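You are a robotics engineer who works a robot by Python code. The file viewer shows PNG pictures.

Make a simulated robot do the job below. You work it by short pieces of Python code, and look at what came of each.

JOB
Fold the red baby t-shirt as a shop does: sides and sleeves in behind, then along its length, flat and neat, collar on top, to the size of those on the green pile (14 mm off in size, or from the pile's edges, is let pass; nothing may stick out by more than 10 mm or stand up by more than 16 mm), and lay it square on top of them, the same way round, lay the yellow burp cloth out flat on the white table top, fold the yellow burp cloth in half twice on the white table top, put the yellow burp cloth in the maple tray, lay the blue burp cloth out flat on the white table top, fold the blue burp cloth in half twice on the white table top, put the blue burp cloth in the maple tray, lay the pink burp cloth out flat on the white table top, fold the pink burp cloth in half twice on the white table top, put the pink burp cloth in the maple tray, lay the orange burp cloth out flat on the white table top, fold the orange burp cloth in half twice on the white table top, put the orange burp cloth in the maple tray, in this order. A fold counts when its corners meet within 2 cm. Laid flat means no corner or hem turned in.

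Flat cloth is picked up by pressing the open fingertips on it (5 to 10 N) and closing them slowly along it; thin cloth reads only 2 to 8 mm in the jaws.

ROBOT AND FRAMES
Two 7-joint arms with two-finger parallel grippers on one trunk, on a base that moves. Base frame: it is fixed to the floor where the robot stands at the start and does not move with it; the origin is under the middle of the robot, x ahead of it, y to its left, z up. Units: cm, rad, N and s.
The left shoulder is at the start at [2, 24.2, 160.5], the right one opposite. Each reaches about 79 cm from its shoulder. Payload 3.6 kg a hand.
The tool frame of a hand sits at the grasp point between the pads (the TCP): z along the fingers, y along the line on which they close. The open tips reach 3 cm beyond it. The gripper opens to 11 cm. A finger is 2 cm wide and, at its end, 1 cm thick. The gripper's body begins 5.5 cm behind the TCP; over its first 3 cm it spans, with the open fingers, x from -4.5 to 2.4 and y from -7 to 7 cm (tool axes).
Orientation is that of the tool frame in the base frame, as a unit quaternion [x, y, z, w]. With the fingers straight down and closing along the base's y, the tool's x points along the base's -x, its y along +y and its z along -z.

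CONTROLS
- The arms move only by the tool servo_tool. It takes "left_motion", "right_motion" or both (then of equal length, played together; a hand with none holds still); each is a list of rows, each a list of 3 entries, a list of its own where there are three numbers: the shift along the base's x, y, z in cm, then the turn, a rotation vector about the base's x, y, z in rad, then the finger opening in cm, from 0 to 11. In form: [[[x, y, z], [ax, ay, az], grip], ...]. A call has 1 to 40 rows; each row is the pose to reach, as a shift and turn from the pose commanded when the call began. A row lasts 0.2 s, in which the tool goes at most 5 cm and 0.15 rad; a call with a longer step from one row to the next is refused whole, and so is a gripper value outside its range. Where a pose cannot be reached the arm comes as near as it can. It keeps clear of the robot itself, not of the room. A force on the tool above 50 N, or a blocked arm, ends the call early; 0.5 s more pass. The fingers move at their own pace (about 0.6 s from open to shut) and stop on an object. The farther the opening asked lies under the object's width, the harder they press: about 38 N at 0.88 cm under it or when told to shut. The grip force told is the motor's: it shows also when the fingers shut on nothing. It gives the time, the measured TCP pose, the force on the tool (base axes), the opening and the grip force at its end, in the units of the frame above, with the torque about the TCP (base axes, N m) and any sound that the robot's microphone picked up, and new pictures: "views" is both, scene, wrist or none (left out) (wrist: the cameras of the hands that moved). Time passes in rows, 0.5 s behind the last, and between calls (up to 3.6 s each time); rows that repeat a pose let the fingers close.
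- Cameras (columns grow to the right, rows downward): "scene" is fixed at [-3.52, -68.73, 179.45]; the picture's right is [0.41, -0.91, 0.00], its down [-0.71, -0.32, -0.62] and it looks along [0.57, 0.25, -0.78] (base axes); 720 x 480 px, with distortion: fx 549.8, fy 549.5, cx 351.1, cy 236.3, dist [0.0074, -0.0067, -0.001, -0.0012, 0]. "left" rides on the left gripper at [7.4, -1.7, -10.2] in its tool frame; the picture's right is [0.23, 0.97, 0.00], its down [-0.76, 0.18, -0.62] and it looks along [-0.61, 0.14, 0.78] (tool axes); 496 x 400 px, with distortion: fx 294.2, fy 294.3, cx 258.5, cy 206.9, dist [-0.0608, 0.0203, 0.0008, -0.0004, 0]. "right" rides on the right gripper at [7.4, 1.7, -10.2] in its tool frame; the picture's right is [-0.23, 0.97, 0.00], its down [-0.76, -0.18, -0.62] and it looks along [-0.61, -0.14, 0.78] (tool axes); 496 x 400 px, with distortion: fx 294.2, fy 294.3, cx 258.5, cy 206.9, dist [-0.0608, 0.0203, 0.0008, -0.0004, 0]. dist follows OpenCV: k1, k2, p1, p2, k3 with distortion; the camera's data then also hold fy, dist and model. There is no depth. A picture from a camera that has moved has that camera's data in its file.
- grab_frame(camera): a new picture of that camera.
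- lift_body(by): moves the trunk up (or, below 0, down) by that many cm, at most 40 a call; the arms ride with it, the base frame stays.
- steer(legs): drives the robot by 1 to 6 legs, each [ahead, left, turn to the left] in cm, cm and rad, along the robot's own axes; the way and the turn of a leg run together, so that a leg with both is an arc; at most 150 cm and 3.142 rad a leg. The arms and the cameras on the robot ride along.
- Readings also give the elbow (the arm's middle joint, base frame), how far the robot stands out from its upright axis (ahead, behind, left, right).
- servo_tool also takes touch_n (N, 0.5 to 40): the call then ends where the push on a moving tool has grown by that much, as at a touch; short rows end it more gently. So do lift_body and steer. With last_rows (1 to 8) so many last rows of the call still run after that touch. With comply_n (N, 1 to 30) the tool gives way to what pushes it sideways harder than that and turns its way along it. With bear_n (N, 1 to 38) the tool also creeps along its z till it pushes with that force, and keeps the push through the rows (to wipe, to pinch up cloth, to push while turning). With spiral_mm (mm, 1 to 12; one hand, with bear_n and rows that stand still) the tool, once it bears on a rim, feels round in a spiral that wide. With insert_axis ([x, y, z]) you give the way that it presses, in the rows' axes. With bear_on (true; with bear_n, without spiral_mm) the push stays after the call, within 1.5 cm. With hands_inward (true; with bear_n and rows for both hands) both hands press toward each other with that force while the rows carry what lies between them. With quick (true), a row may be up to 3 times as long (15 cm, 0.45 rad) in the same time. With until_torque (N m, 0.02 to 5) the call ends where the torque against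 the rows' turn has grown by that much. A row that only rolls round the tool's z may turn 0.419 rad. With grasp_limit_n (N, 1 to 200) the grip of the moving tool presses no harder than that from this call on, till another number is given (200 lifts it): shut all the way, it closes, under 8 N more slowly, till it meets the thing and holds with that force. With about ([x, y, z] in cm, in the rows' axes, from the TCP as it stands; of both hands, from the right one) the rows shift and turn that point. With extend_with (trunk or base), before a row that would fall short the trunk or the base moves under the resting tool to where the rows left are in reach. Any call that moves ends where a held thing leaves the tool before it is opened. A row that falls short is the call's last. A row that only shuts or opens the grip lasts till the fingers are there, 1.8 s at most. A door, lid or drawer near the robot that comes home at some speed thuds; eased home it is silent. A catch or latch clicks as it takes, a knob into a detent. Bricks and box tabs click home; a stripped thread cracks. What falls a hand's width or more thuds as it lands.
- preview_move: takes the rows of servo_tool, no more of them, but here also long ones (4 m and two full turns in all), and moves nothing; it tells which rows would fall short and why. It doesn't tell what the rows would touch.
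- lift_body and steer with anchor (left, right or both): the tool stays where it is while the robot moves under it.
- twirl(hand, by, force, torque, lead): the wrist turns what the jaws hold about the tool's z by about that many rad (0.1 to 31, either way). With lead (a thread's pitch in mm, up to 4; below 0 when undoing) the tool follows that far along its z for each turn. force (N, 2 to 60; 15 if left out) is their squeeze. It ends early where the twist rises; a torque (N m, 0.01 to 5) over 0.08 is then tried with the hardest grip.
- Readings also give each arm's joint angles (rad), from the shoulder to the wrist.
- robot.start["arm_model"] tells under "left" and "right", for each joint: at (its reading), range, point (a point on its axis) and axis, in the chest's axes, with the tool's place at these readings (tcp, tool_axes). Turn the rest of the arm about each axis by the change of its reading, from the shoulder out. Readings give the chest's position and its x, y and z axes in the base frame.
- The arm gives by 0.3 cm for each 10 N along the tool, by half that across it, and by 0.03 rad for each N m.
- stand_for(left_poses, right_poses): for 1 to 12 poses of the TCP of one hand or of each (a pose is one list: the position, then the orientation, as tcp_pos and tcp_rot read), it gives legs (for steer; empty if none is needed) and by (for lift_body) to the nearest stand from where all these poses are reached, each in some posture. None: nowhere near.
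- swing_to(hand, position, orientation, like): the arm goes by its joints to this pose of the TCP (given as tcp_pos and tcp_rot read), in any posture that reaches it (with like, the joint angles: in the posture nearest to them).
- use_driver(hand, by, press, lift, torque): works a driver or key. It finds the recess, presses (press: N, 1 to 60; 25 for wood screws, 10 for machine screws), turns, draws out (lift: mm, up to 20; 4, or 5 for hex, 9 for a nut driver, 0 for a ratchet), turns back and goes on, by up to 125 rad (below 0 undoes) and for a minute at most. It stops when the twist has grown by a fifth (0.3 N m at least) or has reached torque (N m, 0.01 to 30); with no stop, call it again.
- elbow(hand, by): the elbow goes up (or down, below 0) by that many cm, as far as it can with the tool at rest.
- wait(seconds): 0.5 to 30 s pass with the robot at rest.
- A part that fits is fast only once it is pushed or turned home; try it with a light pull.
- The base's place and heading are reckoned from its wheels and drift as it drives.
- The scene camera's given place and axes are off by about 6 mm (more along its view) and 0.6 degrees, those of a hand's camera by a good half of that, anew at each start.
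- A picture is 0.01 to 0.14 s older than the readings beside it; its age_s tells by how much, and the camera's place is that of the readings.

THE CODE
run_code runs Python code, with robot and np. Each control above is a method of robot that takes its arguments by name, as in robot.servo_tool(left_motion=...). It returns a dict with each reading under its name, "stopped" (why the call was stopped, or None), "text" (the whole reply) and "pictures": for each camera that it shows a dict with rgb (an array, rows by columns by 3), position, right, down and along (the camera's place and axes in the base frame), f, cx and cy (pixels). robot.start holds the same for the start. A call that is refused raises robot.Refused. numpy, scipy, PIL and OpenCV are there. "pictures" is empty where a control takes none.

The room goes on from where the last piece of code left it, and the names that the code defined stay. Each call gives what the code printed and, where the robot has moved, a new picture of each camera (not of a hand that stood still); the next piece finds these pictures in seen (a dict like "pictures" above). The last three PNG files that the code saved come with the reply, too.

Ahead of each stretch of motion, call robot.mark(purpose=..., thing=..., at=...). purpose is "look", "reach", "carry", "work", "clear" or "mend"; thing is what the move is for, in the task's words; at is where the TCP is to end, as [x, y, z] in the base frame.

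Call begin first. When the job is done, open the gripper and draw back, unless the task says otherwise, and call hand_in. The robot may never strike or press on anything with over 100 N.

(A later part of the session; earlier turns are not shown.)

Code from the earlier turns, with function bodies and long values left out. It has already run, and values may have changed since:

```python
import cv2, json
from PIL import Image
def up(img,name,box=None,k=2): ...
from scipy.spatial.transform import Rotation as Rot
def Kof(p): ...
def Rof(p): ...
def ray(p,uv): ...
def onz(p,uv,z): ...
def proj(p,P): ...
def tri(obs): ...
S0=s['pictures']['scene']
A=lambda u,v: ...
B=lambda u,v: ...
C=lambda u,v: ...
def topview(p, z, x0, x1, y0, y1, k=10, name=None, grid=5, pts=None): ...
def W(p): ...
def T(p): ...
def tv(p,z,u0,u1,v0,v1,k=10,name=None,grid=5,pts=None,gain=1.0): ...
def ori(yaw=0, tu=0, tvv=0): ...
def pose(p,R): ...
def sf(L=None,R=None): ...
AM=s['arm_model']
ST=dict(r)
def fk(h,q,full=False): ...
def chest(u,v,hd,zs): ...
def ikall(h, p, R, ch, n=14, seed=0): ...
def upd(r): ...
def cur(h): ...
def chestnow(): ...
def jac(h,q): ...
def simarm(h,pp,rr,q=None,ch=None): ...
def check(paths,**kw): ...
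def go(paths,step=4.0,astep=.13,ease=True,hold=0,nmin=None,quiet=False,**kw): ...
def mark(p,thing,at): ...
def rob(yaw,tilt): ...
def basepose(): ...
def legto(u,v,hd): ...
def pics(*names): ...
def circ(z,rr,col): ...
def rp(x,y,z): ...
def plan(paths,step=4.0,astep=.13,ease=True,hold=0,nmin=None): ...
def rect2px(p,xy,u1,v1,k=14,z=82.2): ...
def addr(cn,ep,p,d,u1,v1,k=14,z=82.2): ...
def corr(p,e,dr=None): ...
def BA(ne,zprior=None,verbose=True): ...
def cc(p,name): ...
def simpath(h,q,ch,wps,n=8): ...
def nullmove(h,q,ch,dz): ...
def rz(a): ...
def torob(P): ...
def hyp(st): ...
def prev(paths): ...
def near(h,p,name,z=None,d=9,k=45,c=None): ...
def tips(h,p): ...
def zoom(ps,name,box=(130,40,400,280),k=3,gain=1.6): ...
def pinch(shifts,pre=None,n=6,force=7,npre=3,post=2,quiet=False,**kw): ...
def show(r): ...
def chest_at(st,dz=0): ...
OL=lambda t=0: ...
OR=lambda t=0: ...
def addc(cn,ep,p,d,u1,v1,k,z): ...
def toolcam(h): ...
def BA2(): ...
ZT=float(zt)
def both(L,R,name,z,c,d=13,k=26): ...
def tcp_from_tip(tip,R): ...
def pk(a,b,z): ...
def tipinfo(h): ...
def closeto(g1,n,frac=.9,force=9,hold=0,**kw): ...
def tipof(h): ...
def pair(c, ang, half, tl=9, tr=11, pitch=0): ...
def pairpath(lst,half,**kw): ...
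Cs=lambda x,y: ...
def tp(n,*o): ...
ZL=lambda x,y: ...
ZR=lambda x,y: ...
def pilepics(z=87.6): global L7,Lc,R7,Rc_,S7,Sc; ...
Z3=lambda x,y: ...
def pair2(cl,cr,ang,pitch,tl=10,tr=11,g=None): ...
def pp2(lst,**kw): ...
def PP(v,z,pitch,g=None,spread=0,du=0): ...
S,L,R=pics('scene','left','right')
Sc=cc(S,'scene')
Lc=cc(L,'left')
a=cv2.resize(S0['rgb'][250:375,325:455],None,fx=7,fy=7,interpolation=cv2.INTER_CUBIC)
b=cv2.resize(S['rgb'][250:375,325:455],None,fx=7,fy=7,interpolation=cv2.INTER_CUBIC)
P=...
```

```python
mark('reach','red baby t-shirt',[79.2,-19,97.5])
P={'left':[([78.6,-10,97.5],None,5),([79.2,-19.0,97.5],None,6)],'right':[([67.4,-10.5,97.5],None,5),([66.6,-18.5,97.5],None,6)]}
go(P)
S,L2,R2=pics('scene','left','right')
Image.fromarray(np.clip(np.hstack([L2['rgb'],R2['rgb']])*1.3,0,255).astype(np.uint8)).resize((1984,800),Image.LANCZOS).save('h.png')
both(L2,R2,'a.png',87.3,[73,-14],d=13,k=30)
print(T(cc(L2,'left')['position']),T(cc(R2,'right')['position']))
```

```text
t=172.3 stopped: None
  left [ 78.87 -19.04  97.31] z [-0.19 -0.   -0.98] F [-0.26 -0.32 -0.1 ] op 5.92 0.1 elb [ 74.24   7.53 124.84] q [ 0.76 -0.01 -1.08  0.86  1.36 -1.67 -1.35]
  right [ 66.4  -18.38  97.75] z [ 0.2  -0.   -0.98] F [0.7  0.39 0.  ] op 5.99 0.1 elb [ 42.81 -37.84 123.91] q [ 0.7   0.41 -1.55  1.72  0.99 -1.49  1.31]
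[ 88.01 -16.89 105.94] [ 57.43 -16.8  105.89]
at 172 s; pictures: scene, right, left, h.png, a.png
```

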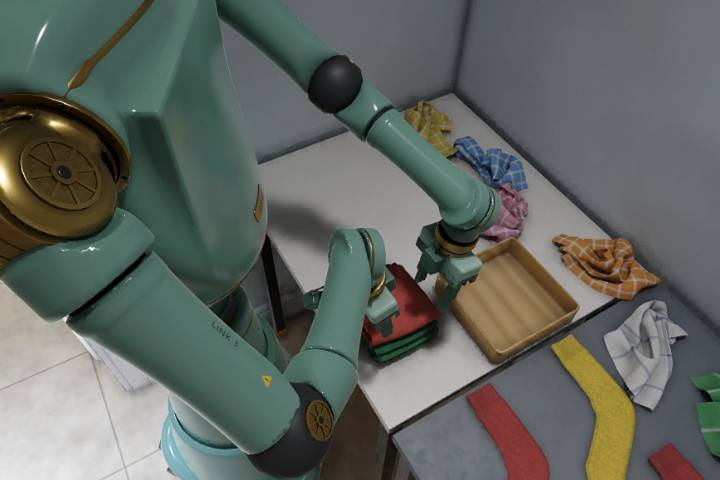

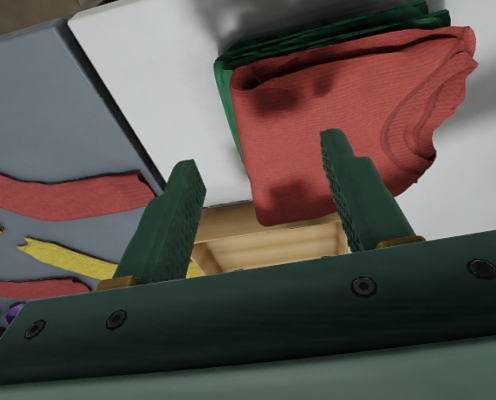

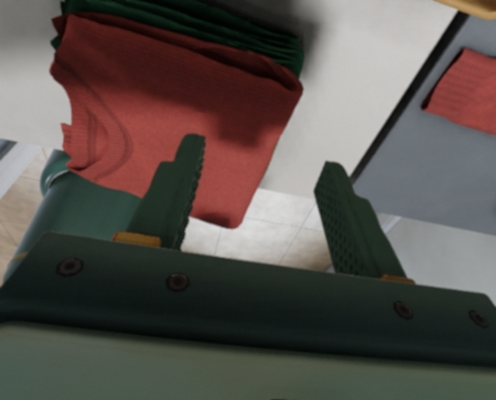

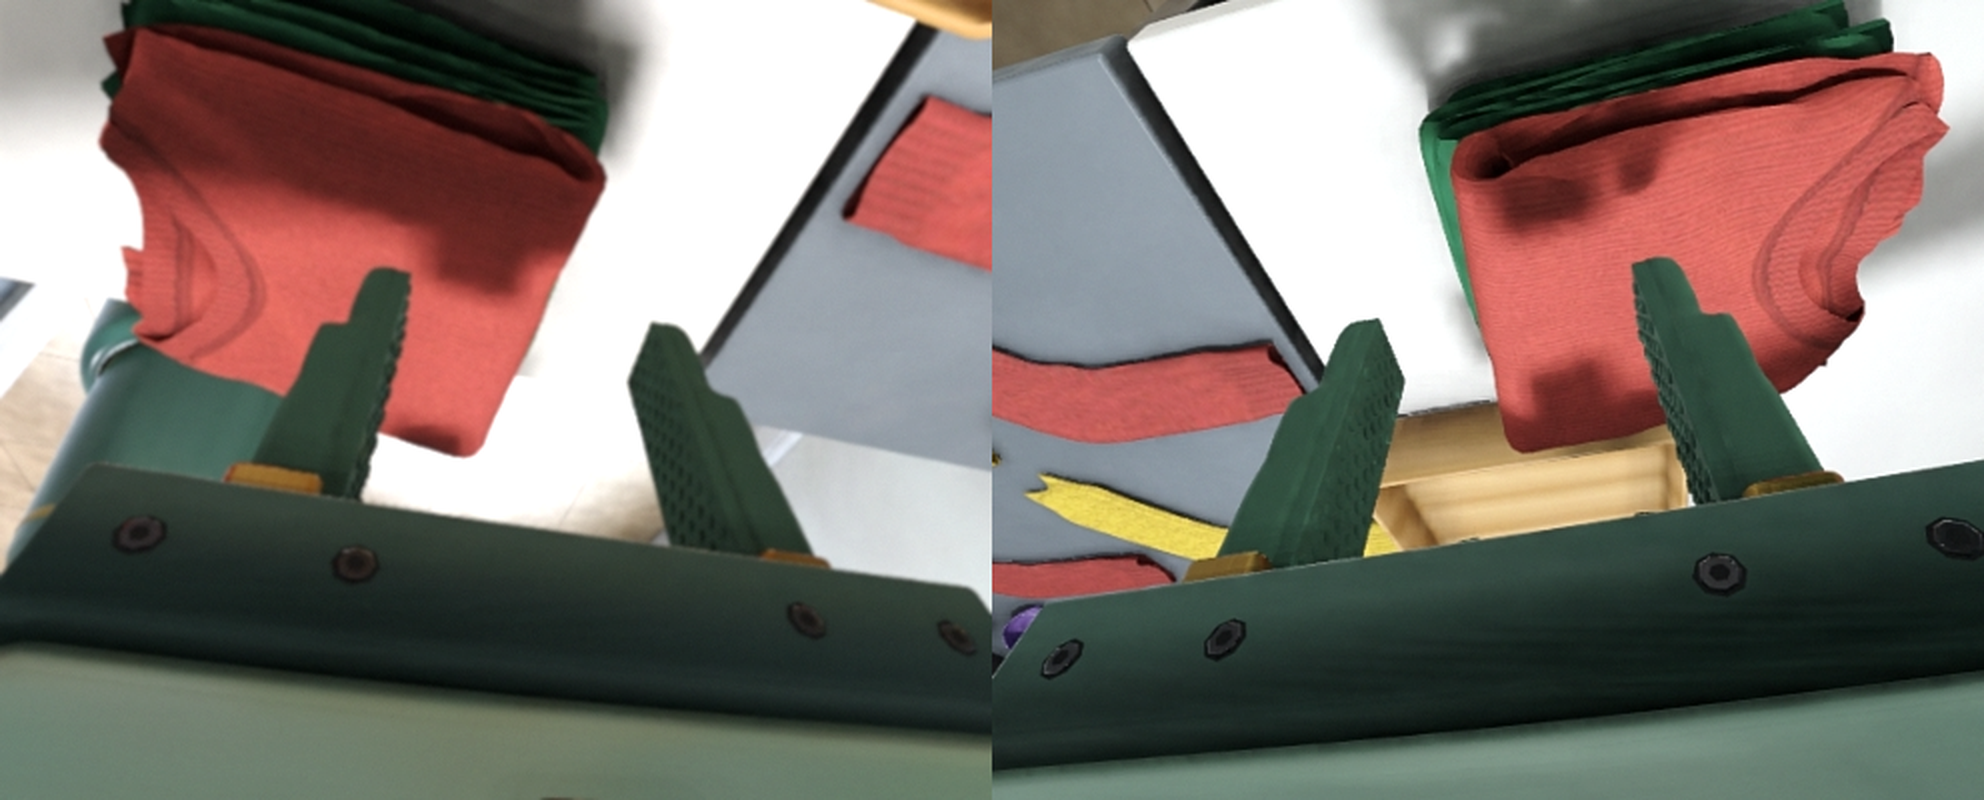

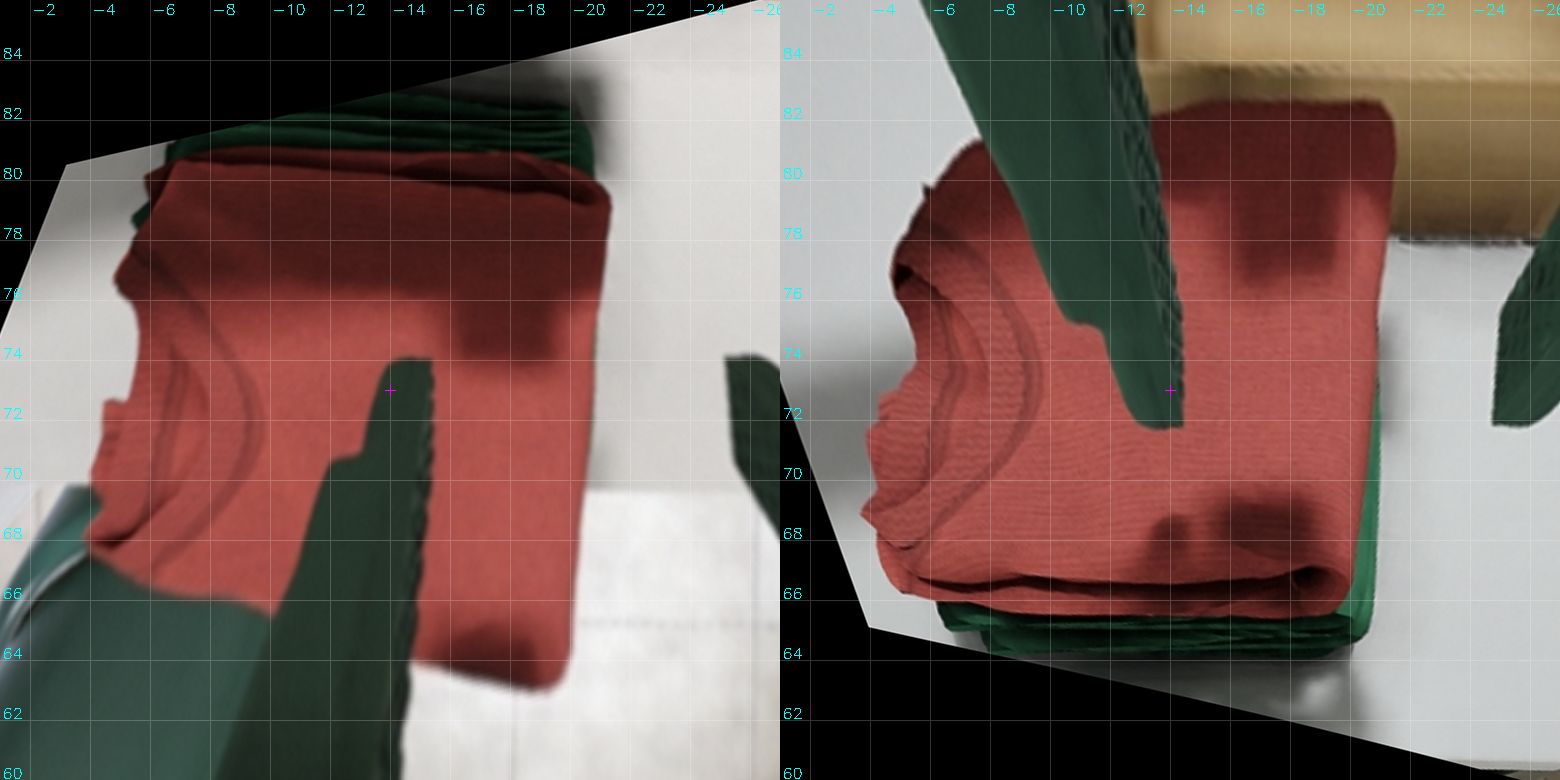

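```python
tv(cc(S0,'scene'),ZT+.4,58,110,-12,44,18,'a.png',grid=2,gain=1.2)
zoom([R2],'b.png',(200,0,496,150),6,1.6)
zoom([L2],'c.png',(30,0,330,150),6,2.2)
```

```text
at 172 s; pictures: a.png, b.png, c.png
```

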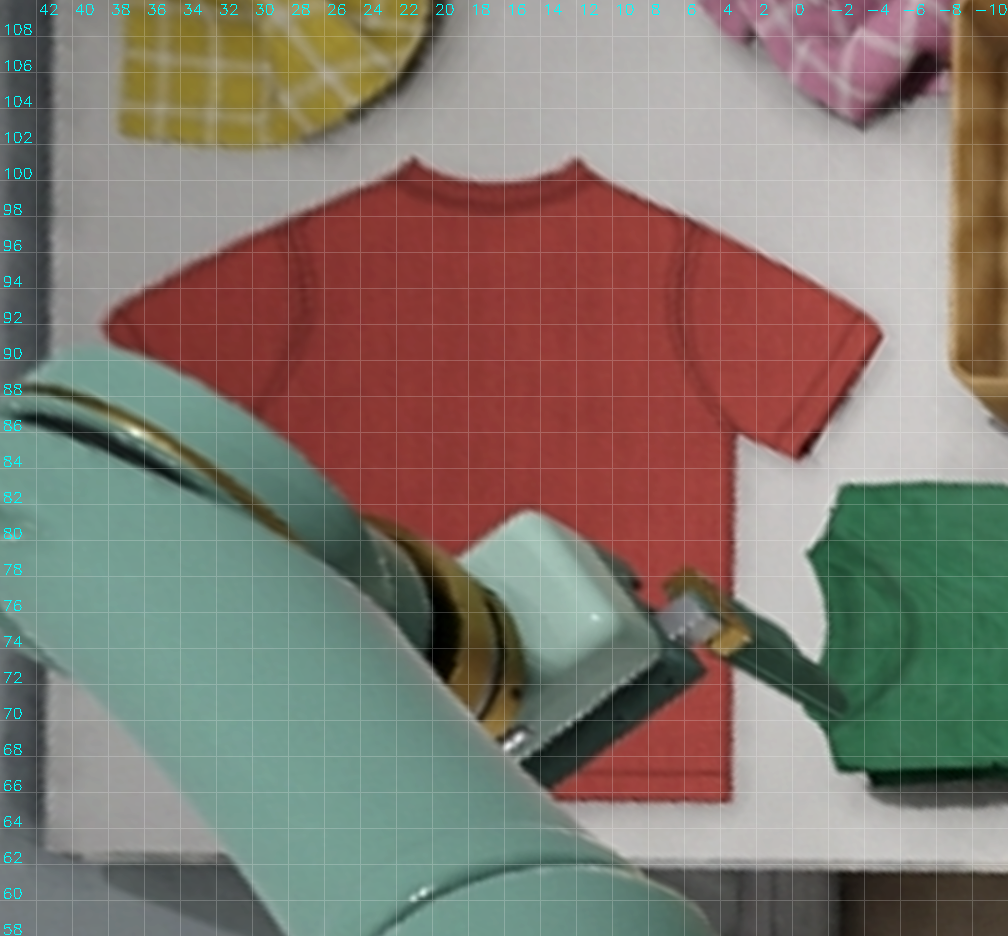

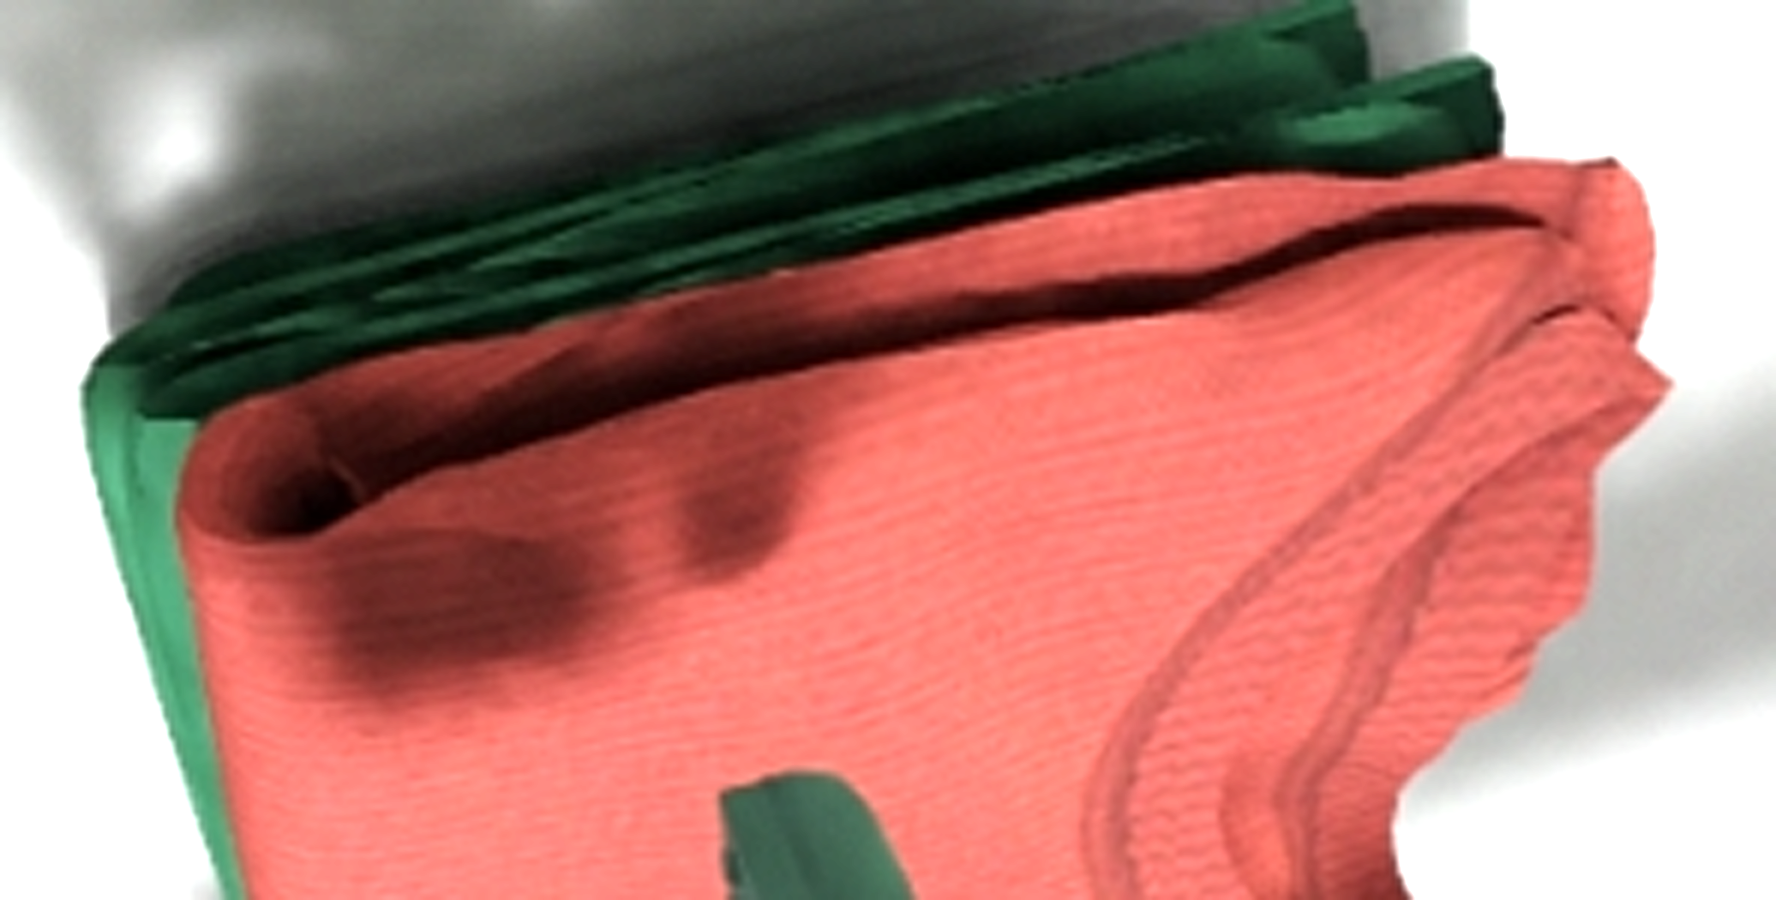

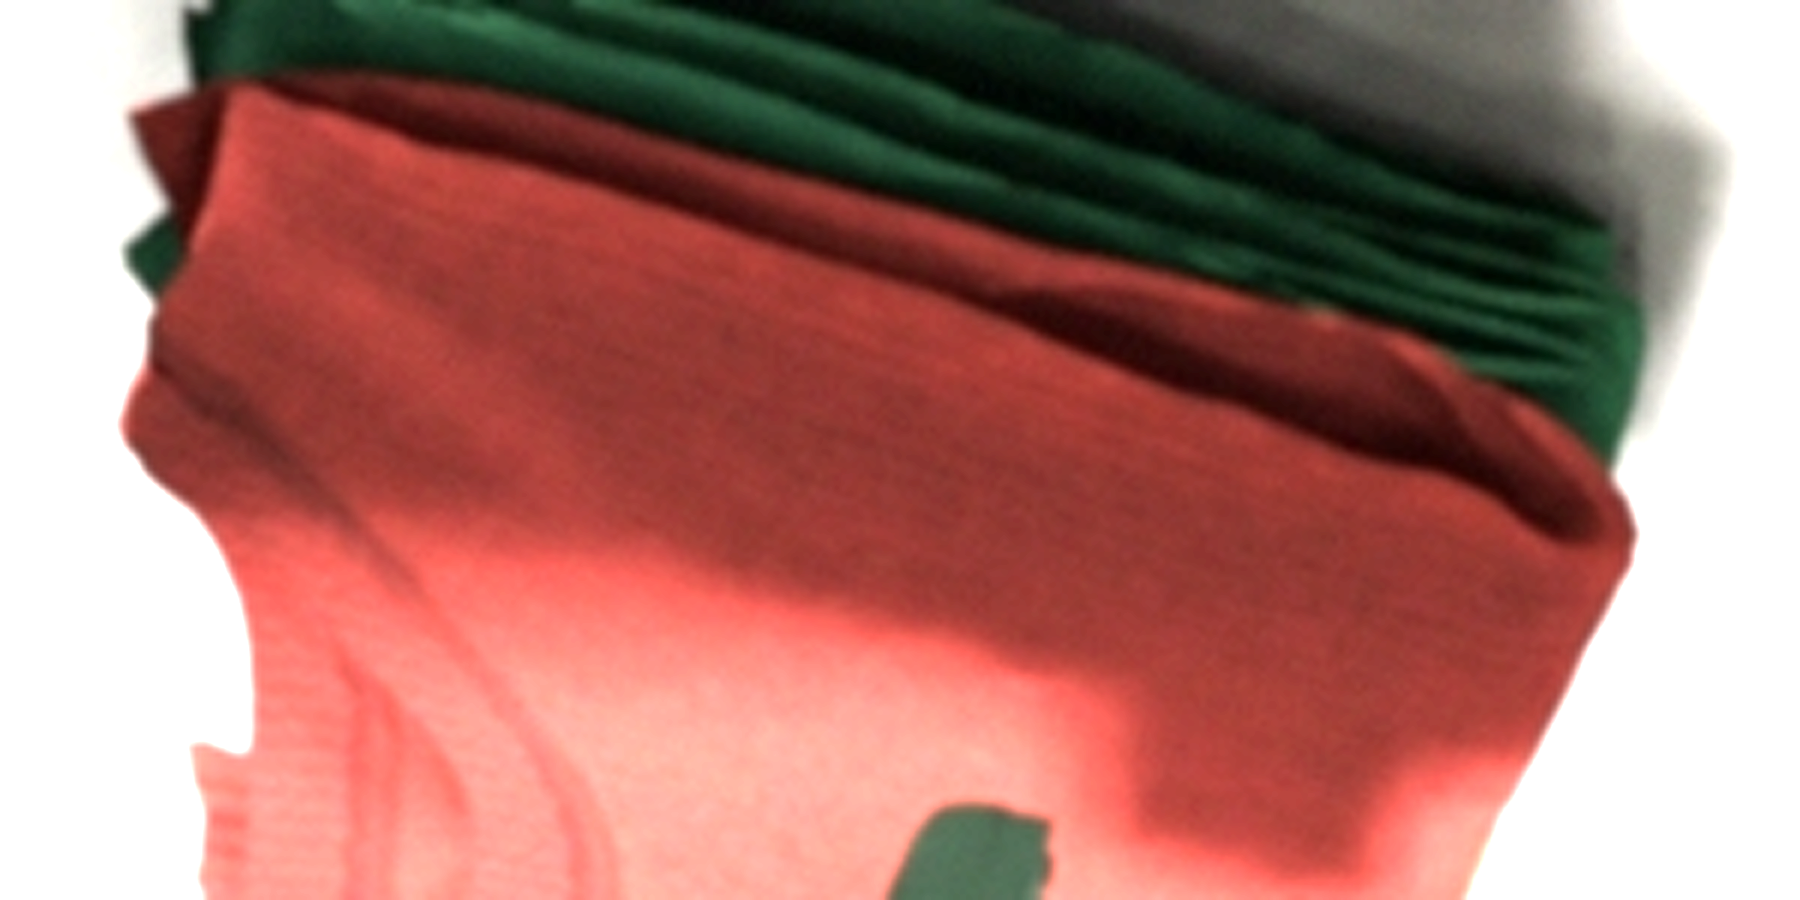

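```python
RL=cur('left')[1];RR=cur('right')[1]
mark('work','red baby t-shirt',tcp_from_tip([79.0,-20.2,87.3],RL))
P={'left':[(tcp_from_tip([79.0,-18.6,91],RL),None,0),(tcp_from_tip([79.0,-18.6,87.9],RL),None,0)],
   'right':[(tcp_from_tip([67.7,-17.4,91],RR),None,0),(tcp_from_tip([67.7,-17.4,87.9],RR),None,0)]}
go(P,step=1.6)
print(tipof('left'),tipof('right'))
def dragrows(d,n,g=0.,pre=3,post=1):
    d=np.array(d,float);rows=[[[0,0,0],[0,0,0],g]]*pre
    for i in range(1,n+1):
        f=.5-.5*np.cos(np.pi*i/n);rows.append([list(map(float,W(d*f))),[0,0,0],g])
    return rows+[rows[-1]]*post
S,L3,R3=pics('scene','left','right')
zoom([L3,R3],'b.png',(0,0,496,290),2,1.6)
```

```text
t=174.1 stopped: None
  > left hand out of reach, approached as far as the arm can: row 7 (row 7: the arm is stretched; short by 0.5 cm and 0.0 rad)
  left [ 79.8  -18.24  91.47] z [-0.19 -0.   -0.98] F [ 0.35 -0.98  0.2 ] op 0.0 29.1 elb [ 70.37  -0.3  128.53] q [ 0.86 -0.29 -1.08  0.11  1.32 -1.26 -1.87]
  right [ 67.29 -17.22  90.73] z [ 0.2  -0.   -0.98] F [-0.44 -0.08  0.5 ] op 0.0 30.0 elb [ 43.41 -34.01 121.45] q [ 0.63  0.29 -1.58  1.43  0.85 -1.26  1.18]
[ 79.21 -18.25  88.53] [ 67.9  -17.23  87.79]
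at 174 s; pictures: scene, right, left, b.png
```

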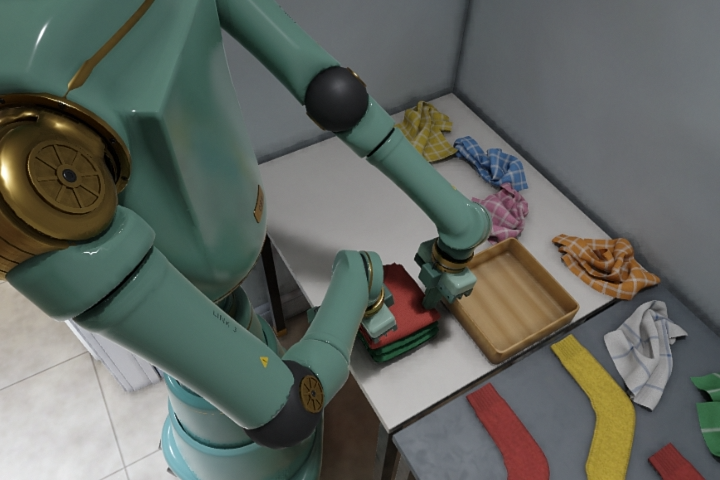

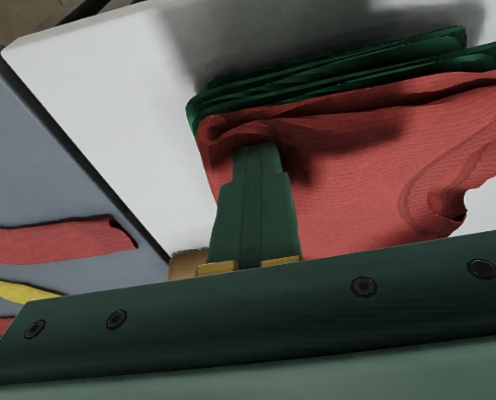

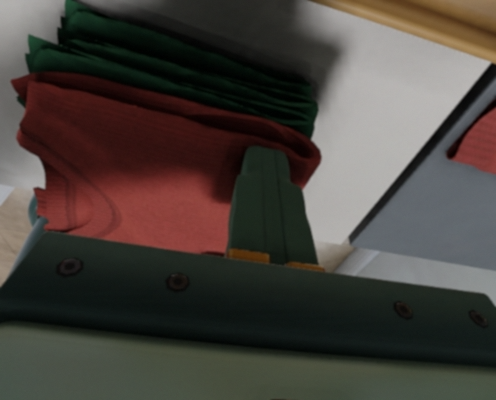

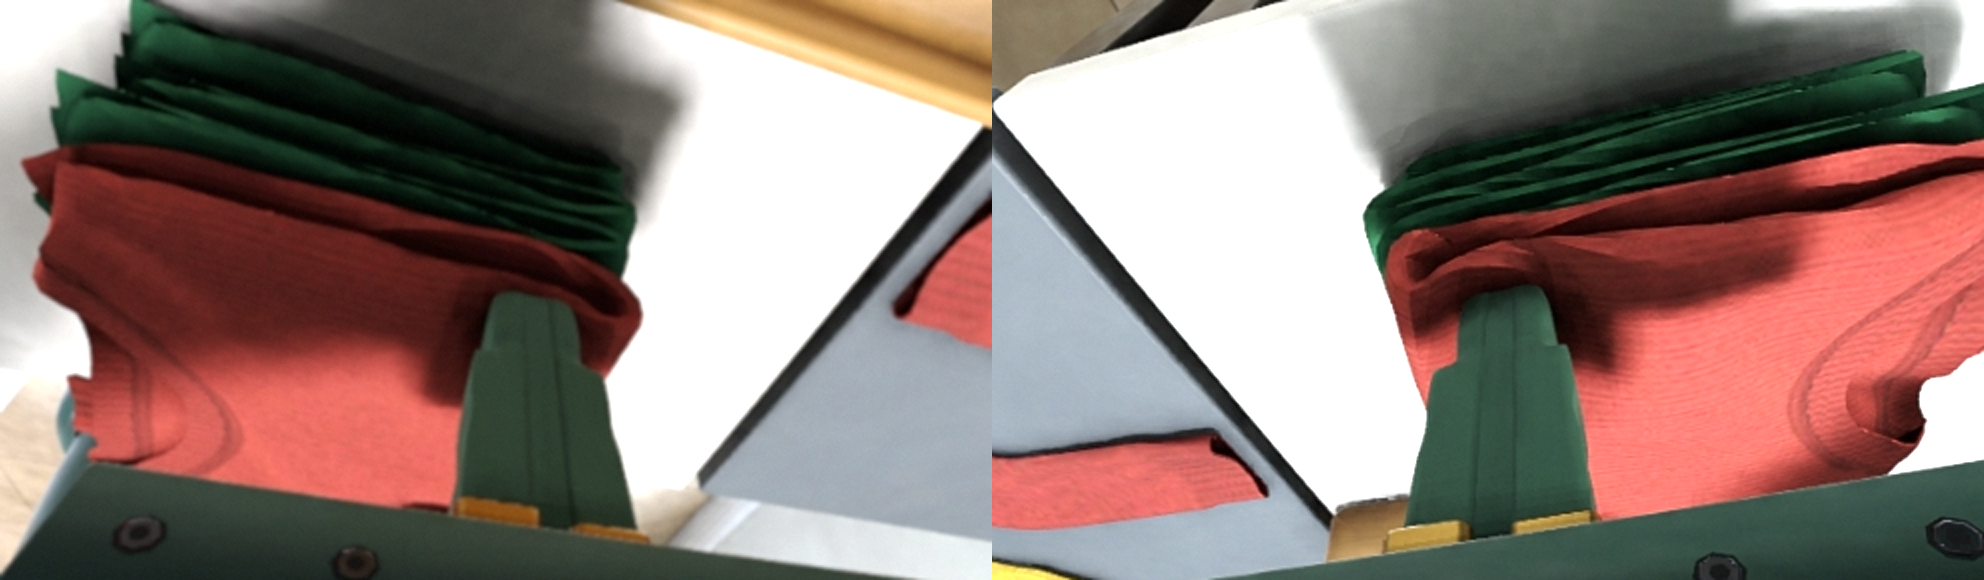

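```python
def rv_(vec_deg): # rotation given in table axes
    return Rot.from_rotvec(W(np.radians(vec_deg)))
RL2=rv_([-16,0,0])*RL
print(T(RL2.apply([0,0,1])))
P={'left':[(tcp_from_tip([79.0,-18.9,87.9],RL2),RL2,0),(tcp_from_tip([79.0,-20.7,86.8],RL2),RL2,0)]}
check(P)
```

```text
[-0.19 -0.27 -0.94]
5 rows: left hand would fall short: row 2, 3, 4, 5 (row 2: joint 4 at its end (1 is at the shoulder); short by 0.3 cm and 0.087 rad; another posture of the arm reaches the last pose; with extend_with the robot looks for a place from which the rows are in reach)
  left q_end [-1.15 -0.4  -2.57  0.03 -2.86  2.86 -3.  ] elbow end [ 26.54  23.91 137.63] max v 51.4 min z 121.2 err 114.4
at 174 s; pictures: scene
```

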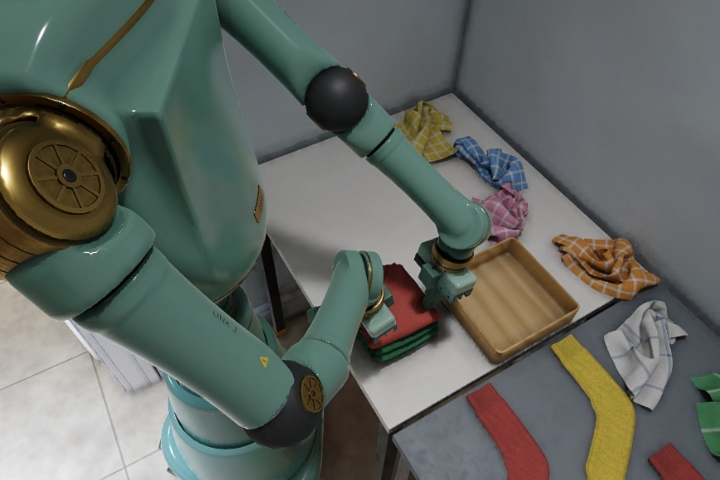

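```python
q=np.array(ST['left_joint angles'])
for q4 in (0.035,.11,.2,.3,.4,.5,.6,.7,.8,1.0):
    qq=q.copy();qq[3]=q4;a,b,pts=fk('left',qq,True);print(q4,np.linalg.norm(pts[5]-pts[1]).round(2))
p0=cur('left')[0]
for nm,P in dict(up=[(p0+[0,0,2],None,0)],up4=[(p0+[0,0,4],None,0)],tilt=[(tcp_from_tip(tipof('left'),RL2),RL2,0)]).items():
    rows,_=plan({'left':P});print(nm,robot.preview_move(left_motion=rows['left'])['text'])
```

```text
0.035 60.09
0.11 60.23
0.2 60.29
0.3 60.2
0.4 59.97
0.5 59.58
0.6 59.05
0.7 58.37
0.8 57.55
1.0 55.47
up left hand would fall short: row 1, 2, 3 (row 1: joint 4 at its end (1 is at the shoulder); short by 0.4 cm and 0.0 rad; another posture of the arm reaches the last pose; with extend_with the robot looks for a place from which the rows are in reach)
up4 left hand would fall short: row 1, 2, 3 (row 1: joint 4 at its end (1 is at the shoulder); short by 0.9 cm and 0.0 rad; another posture of the arm reaches the last pose; with extend_with the robot looks for a place from which the rows are in reach)
tilt left hand would fall short: row 2, 3, 4, 5 (row 2: joint 4 at its end (1 is at the shoulder); short by 0.4 cm and 0.07 rad; another posture of the arm reaches the last pose; with extend_with the robot looks for a place from which the rows are in reach)
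at 174 s; pictures: scene
```

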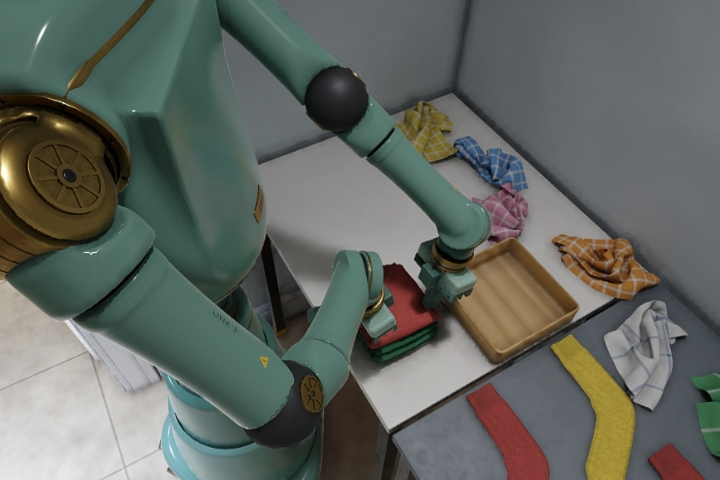

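```python
o,Rch=chestnow()
def wdist(h,p,R,ch=None):
    o,Rc=ch or chestnow();sh=o+Rc@np.array(AM[h]['point'][1]);w=np.array(p)-19*T(R.apply([0,0,1]));return np.linalg.norm(w-sh)
RL2=rv_([-20,0,0])*RL
for tip in ([79,-18.9,91.5],[79,-18.9,87.5],[79,-20.7,86.8]): print(wdist('left',tcp_from_tip(tip,RL2),RL2))
q0=np.array(ST['left_joint angles']);qs=np.array([0.76,-0.01,-1.08,0.86,1.36,-1.67,-1.35])
pt=tcp_from_tip([79,-18.9,92],RL2)
Q,E_,err=simarm('left',[pt]*4,[RL2]*4,q=qs);q1=Q[-1];print(q1,err,E_[-1])
for f_ in np.linspace(0,1,9):
    a,b=fk('left',q0+(q1-q0)*f_)[:2];print(round(f_,2),(o+Rch@(a+3*b[:,2])).round(2))
```

```text
54.87050357378704
57.4895160997912
59.00716917104142
[ 0.6   0.18 -1.02  1.07  1.27 -1.25 -1.66] [0. 0. 0. 0.] [ 74.    14.4  121.58]
0.0 [ 79.05 -18.33  88.6 ]
0.12 [ 79.24 -18.98  88.39]
0.25 [ 79.41 -19.46  88.38]
0.38 [ 79.53 -19.77  88.54]
0.5 [ 79.61 -19.91  88.89]
0.62 [ 79.6  -19.88  89.42]
0.75 [ 79.51 -19.7   90.11]
0.88 [ 79.32 -19.37  90.98]
1.0 [ 79.   -18.9   92.01]
at 174 s; pictures: none, as the robot has not moved
```

```python
RL2=rv_([-24,0,0])*RL
print(wdist('left',tcp_from_tip([79,-20.7,86.8],RL2),RL2))
for tip in ([78.5,-16.5,92],[78.5,-16,94],[78.5,-15,92.5],[78.5,-17,95]):
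    pt=tcp_from_tip(tip,RL2)
    Q,E_,err=simarm('left',[pt]*4,[RL2]*4,q=qs);q1=Q[-1];print(tip,q1,E_[-1])
    print('   ',[ (o+Rch@(lambda a,b:a+3*b[:,2])(*fk('left',q0+(q1-q0)*f_)[:2])).round(1).tolist() for f_ in (.1,.2,.35,.5,.75)])
```

```text
58.583167718190786
[78.5, -16.5, 92] [ 0.53  0.29 -1.01  1.23  1.27 -1.18 -1.69] [ 73.91  18.44 120.7 ]
    [[79.3, -18.8, 88.2], [79.4, -19.1, 88.0], [79.7, -19.2, 87.9], [79.7, -19.1, 88.3], [79.5, -18.1, 89.7]]
[78.5, -16, 94] [ 0.52  0.33 -0.99  1.33  1.28 -1.25 -1.62] [ 74.33  19.64 120.87]
    [[79.3, -18.8, 88.3], [79.5, -19.2, 88.2], [79.7, -19.3, 88.4], [79.8, -19.1, 89.1], [79.6, -18.0, 91.0]]
[78.5, -15, 92.5] [ 0.5   0.34 -1.    1.3   1.28 -1.2  -1.67] [ 74.04  20.17 120.64]
    [[79.3, -18.7, 88.2], [79.5, -18.9, 87.9], [79.8, -18.9, 87.9], [79.9, -18.5, 88.3], [79.6, -17.1, 89.9]]
[78.5, -17, 95] [ 0.54  0.31 -0.99  1.33  1.28 -1.28 -1.59] [ 74.52  18.9  121.07]
    [[79.2, -19.0, 88.4], [79.4, -19.4, 88.4], [79.7, -19.7, 88.8], [79.8, -19.7, 89.6], [79.5, -18.8, 91.8]]
at 174 s; pictures: none, as the robot has not moved
```

```python
pt=tcp_from_tip([78.5,-16.3,94],RL2)
Q,E_,err=simarm('left',[pt]*4,[RL2]*4,q=qs);q1=Q[-1]
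mark('mend','red baby t-shirt',pt)
r=upd(robot.swing_to(hand='left',position=list(map(float,W(pt))),orientation=list(map(float,RL2.as_quat())),like=list(map(float,q1))));show(r)
P={'left':[(tcp_from_tip([79.0,-18.2,90],RL2),RL2,0),(tcp_from_tip([79.0,-18.9,88.1],RL2),RL2,0),(tcp_from_tip([79.0,-20.7,87.0],RL2),RL2,0)]}
check(P)
```

```text
t=176.6 stopped: None
  left [ 79.11 -15.08  96.7 ] z [-0.19 -0.4  -0.89] F [0.02 0.14 0.4 ] op 0.0 28.8 elb [ 74.73  19.59 121.34] q [ 0.54  0.33 -1.02  1.32  1.29 -1.22 -1.62]
  right [ 67.28 -17.24  90.73] z [ 0.2  -0.   -0.98] F [ 0.3 -0.4 -0.1] op 0.0 28.9 elb [ 43.41 -34.01 121.45] q [ 0.63  0.29 -1.58  1.43  0.85 -1.26  1.18]
5 rows: every row is in reach
  left q_end [ 0.62  0.03 -1.    0.69  1.31 -0.98 -2.03] elbow end [ 71.9   10.11 121.84] max v 18.6 min z 120.9 err 0.0
at 177 s; pictures: scene, left
```

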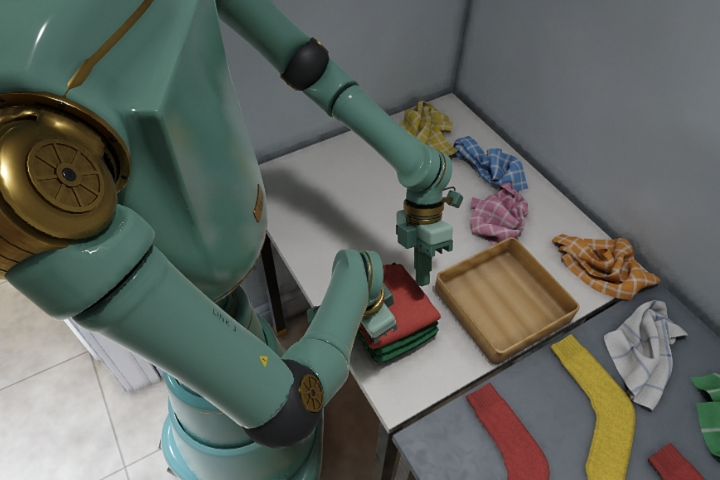

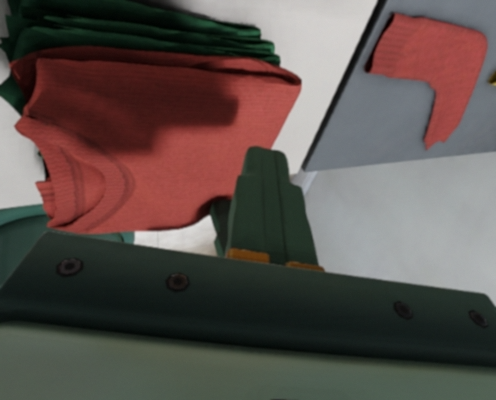

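```python
mark('work','red baby t-shirt',tcp_from_tip([79.0,-20.4,87.4],RL2))
go({'left':[(tcp_from_tip([79.0,-18.3,90],RL2),RL2,0),(tcp_from_tip([79.0,-18.7,88.0],RL2),RL2,0)]},step=2.2,quiet=True)
print(tipof('left'),tipof('right'))
r=upd(robot.servo_tool(left_motion=dragrows([0,-1.6,0],6),right_motion=dragrows([0,-3.0,0],6),bear_n=2,views='none'));show(r)
print(tipof('left'),tipof('right'))
S,L3,R3=pics('scene','left','right')
zoom([L3,R3],'b.png',(0,0,496,290),2,1.6)
up(S['rgb'],'c.png',(310,240,470,380),6)
```

```text
[ 79.05 -18.61  88.24] [ 67.88 -17.24  87.8 ]
t=180.4 stopped: None
  left [ 79.44 -19.26  90.38] z [-0.19 -0.4  -0.9 ] F [-0.24  0.32 -0.6 ] op 0.0 28.7 elb [ 72.29  11.   121.65] q [ 0.61  0.06 -1.01  0.77  1.29 -1.02 -1.96]
  right [ 67.38 -20.35  90.34] z [ 0.2  -0.   -0.98] F [-0.52  0.36  0.5 ] op 0.0 29.2 elb [ 42.92 -35.32 122.54] q [ 0.65  0.34 -1.57  1.41  0.87 -1.2   1.1 ]
[ 78.87 -20.45  87.69] [ 67.99 -20.35  87.4 ]
at 180 s; pictures: scene, right, left, b.png, c.png
```

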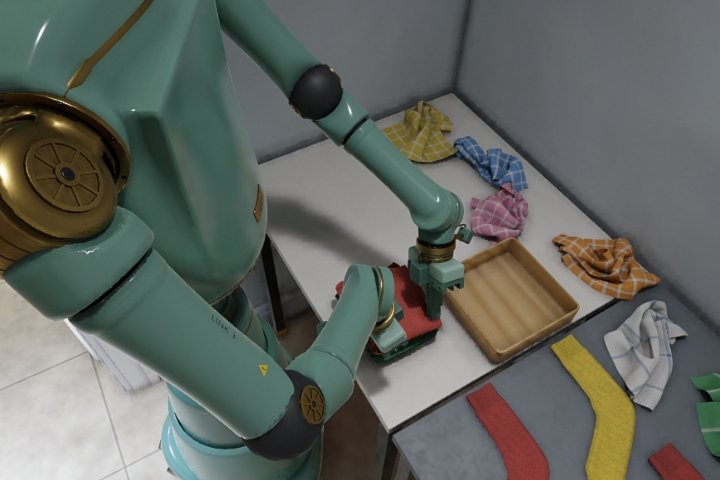

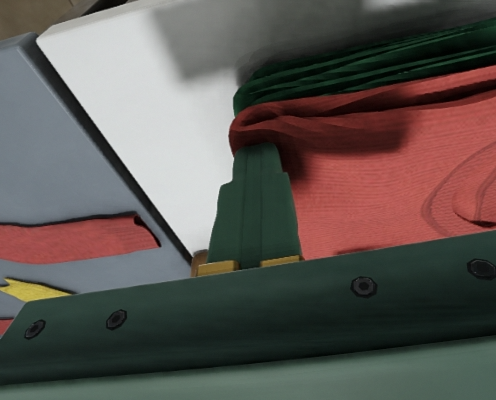

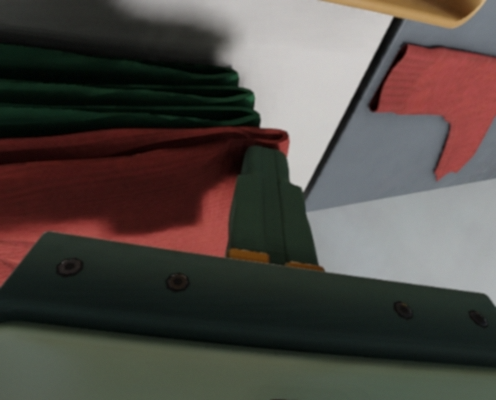

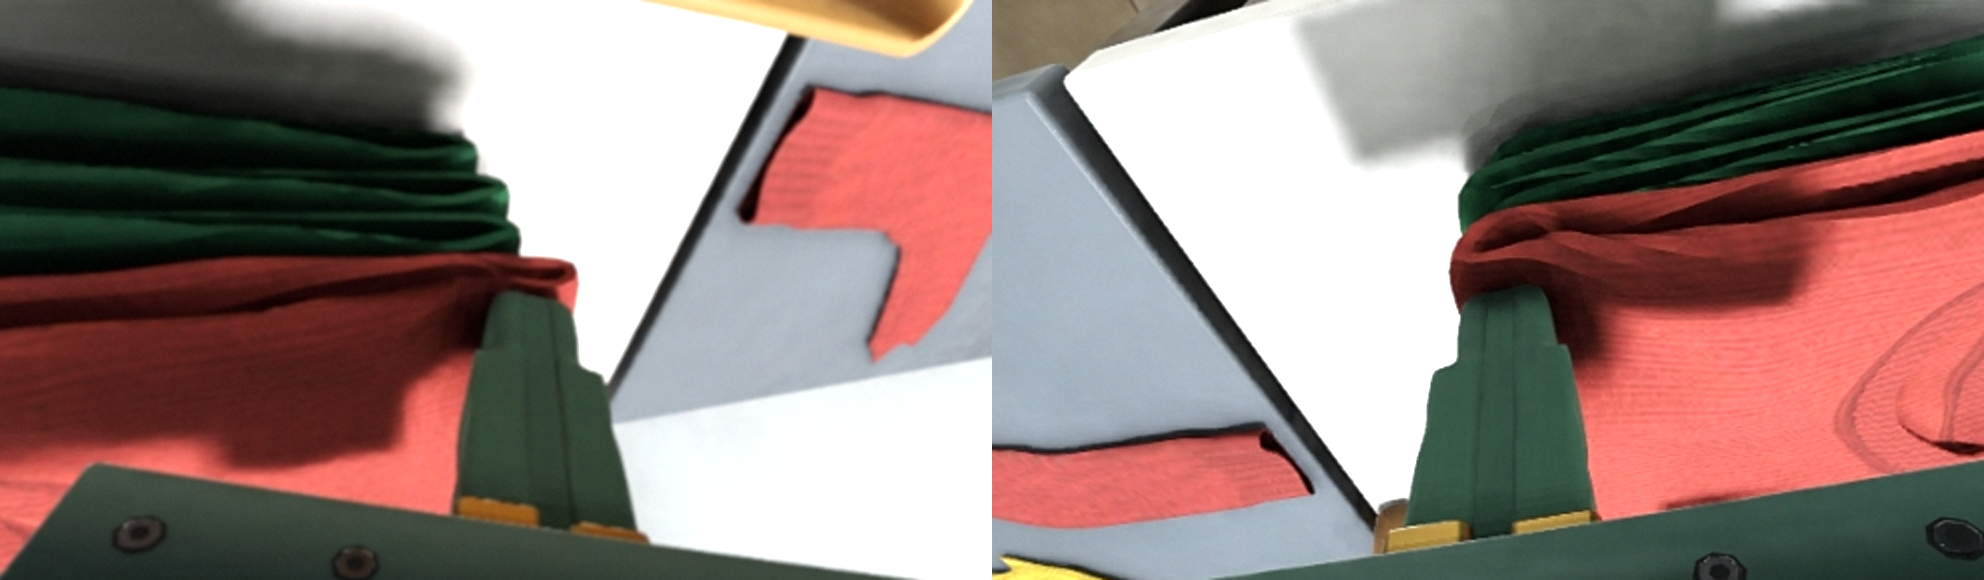

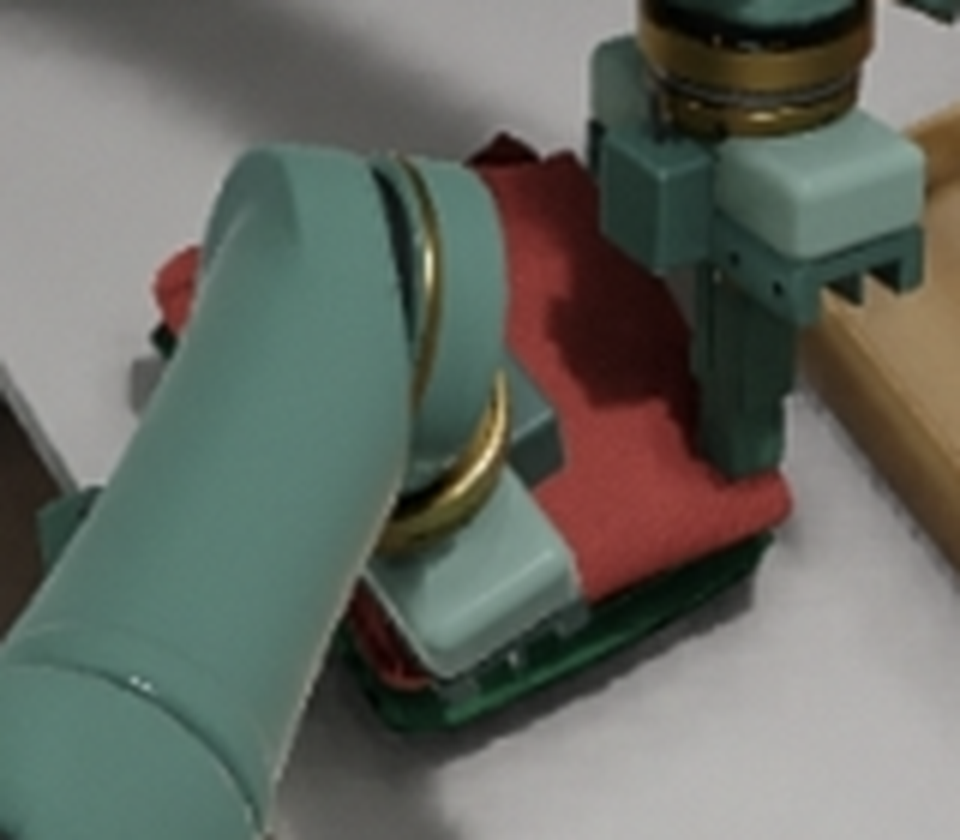

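```python
RRp=rv_([15,0,0])*rz(-90)*ori(90,0,0) if False else None
Rbase=rz(-90)*ori(90,0,0);print(T(Rbase.apply([1,0,0])),T(Rbase.apply([0,1,0])),T(Rbase.apply([0,0,1])))
print(T(RR.apply([1,0,0])),T(RR.apply([0,1,0])))
RRp=rv_([15,0,0])*Rbase;print(T(RRp.apply([0,0,1])),T(RRp.apply([0,1,0])))
pl=cur('left')[0];pr=cur('right')[0]
P={'left':[(pl+[0,0.3,2.5],None,0),(tcp_from_tip([79,-12,93.5],RL),None,0),(tcp_from_tip([79,-5,94],RL),RL,0)],
   'right':[(pr+[0,0,2.5],None,0),(tcp_from_tip([70,-21,92],RR),None,3),(tcp_from_tip([72,-21.6,91.5],RRp),RRp,5.4)]}
check(P)
```

```text
[-1.  0.  0.] [-0.  1.  0.] [ 0.  0. -1.]
[-0.98 -0.   -0.2 ] [-0.  1. -0.]
[-0.    0.26 -0.97] [-0.    0.97  0.26]
8 rows: every row is in reach
  left q_end [ 0.6   0.46 -1.13  1.45  1.44 -1.69 -1.24] elbow end [ 77.14  22.39 123.08] max v 23.1 min z 121.1 err 0.0
  right q_end [ 0.79  0.26 -1.44  1.15  1.52 -1.3   0.67] elbow end [ 47.16 -35.72 124.98] max v -35.7 min z 122.6 err 0.0
at 180 s; pictures: scene
```

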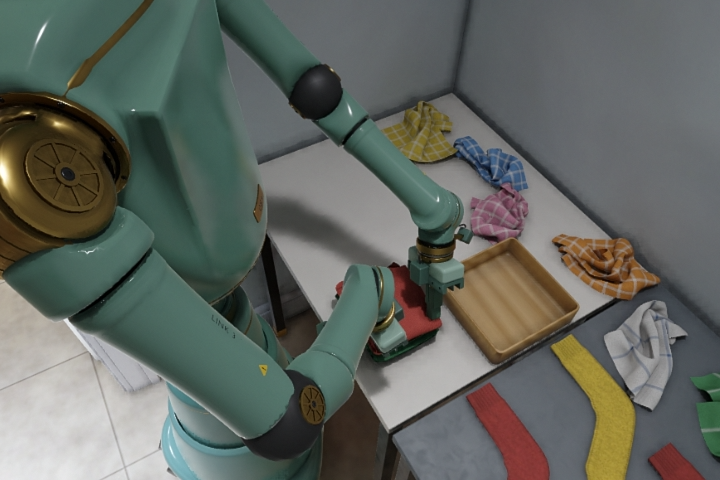

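```python
P['left'][-1]=(tcp_from_tip([79,-5,96],RL),RL,0);P['right'][-1]=(tcp_from_tip([72,-21.6,92.5],RRp),RRp,5.4)
mark('mend','red baby t-shirt',P['right'][-1][0])
go(P)
S,L3,R3=pics('scene','left','right')
zoom([L3,R3],'b.png',(0,0,496,290),2,1.6)
both(L3,R3,'a.png',87.0,[73,-14],d=13,k=30)
print(T(cc(L3,'left')['position']),T(cc(R3,'right')['position']))
```

```text
t=182.8 stopped: None
  left [79.71 -5.   98.89] z [-0.19 -0.01 -0.98] F [-0.98  0.15 -0.4 ] op 0.0 28.5 elb [ 77.81  22.91 123.78] q [ 0.62  0.49 -1.14  1.52  1.48 -1.74 -1.17]
  right [ 71.93 -22.36  95.46] z [ 0.    0.26 -0.97] F [1.   0.49 0.  ] op 5.38 0.1 elb [ 46.66 -36.16 125.41] q [ 0.79  0.28 -1.42  1.2   1.52 -1.33  0.7 ]
[ 88.78  -2.88 107.55] [ 64.83 -23.31 105.27]
at 183 s; pictures: scene, right, left, b.png, a.png
```

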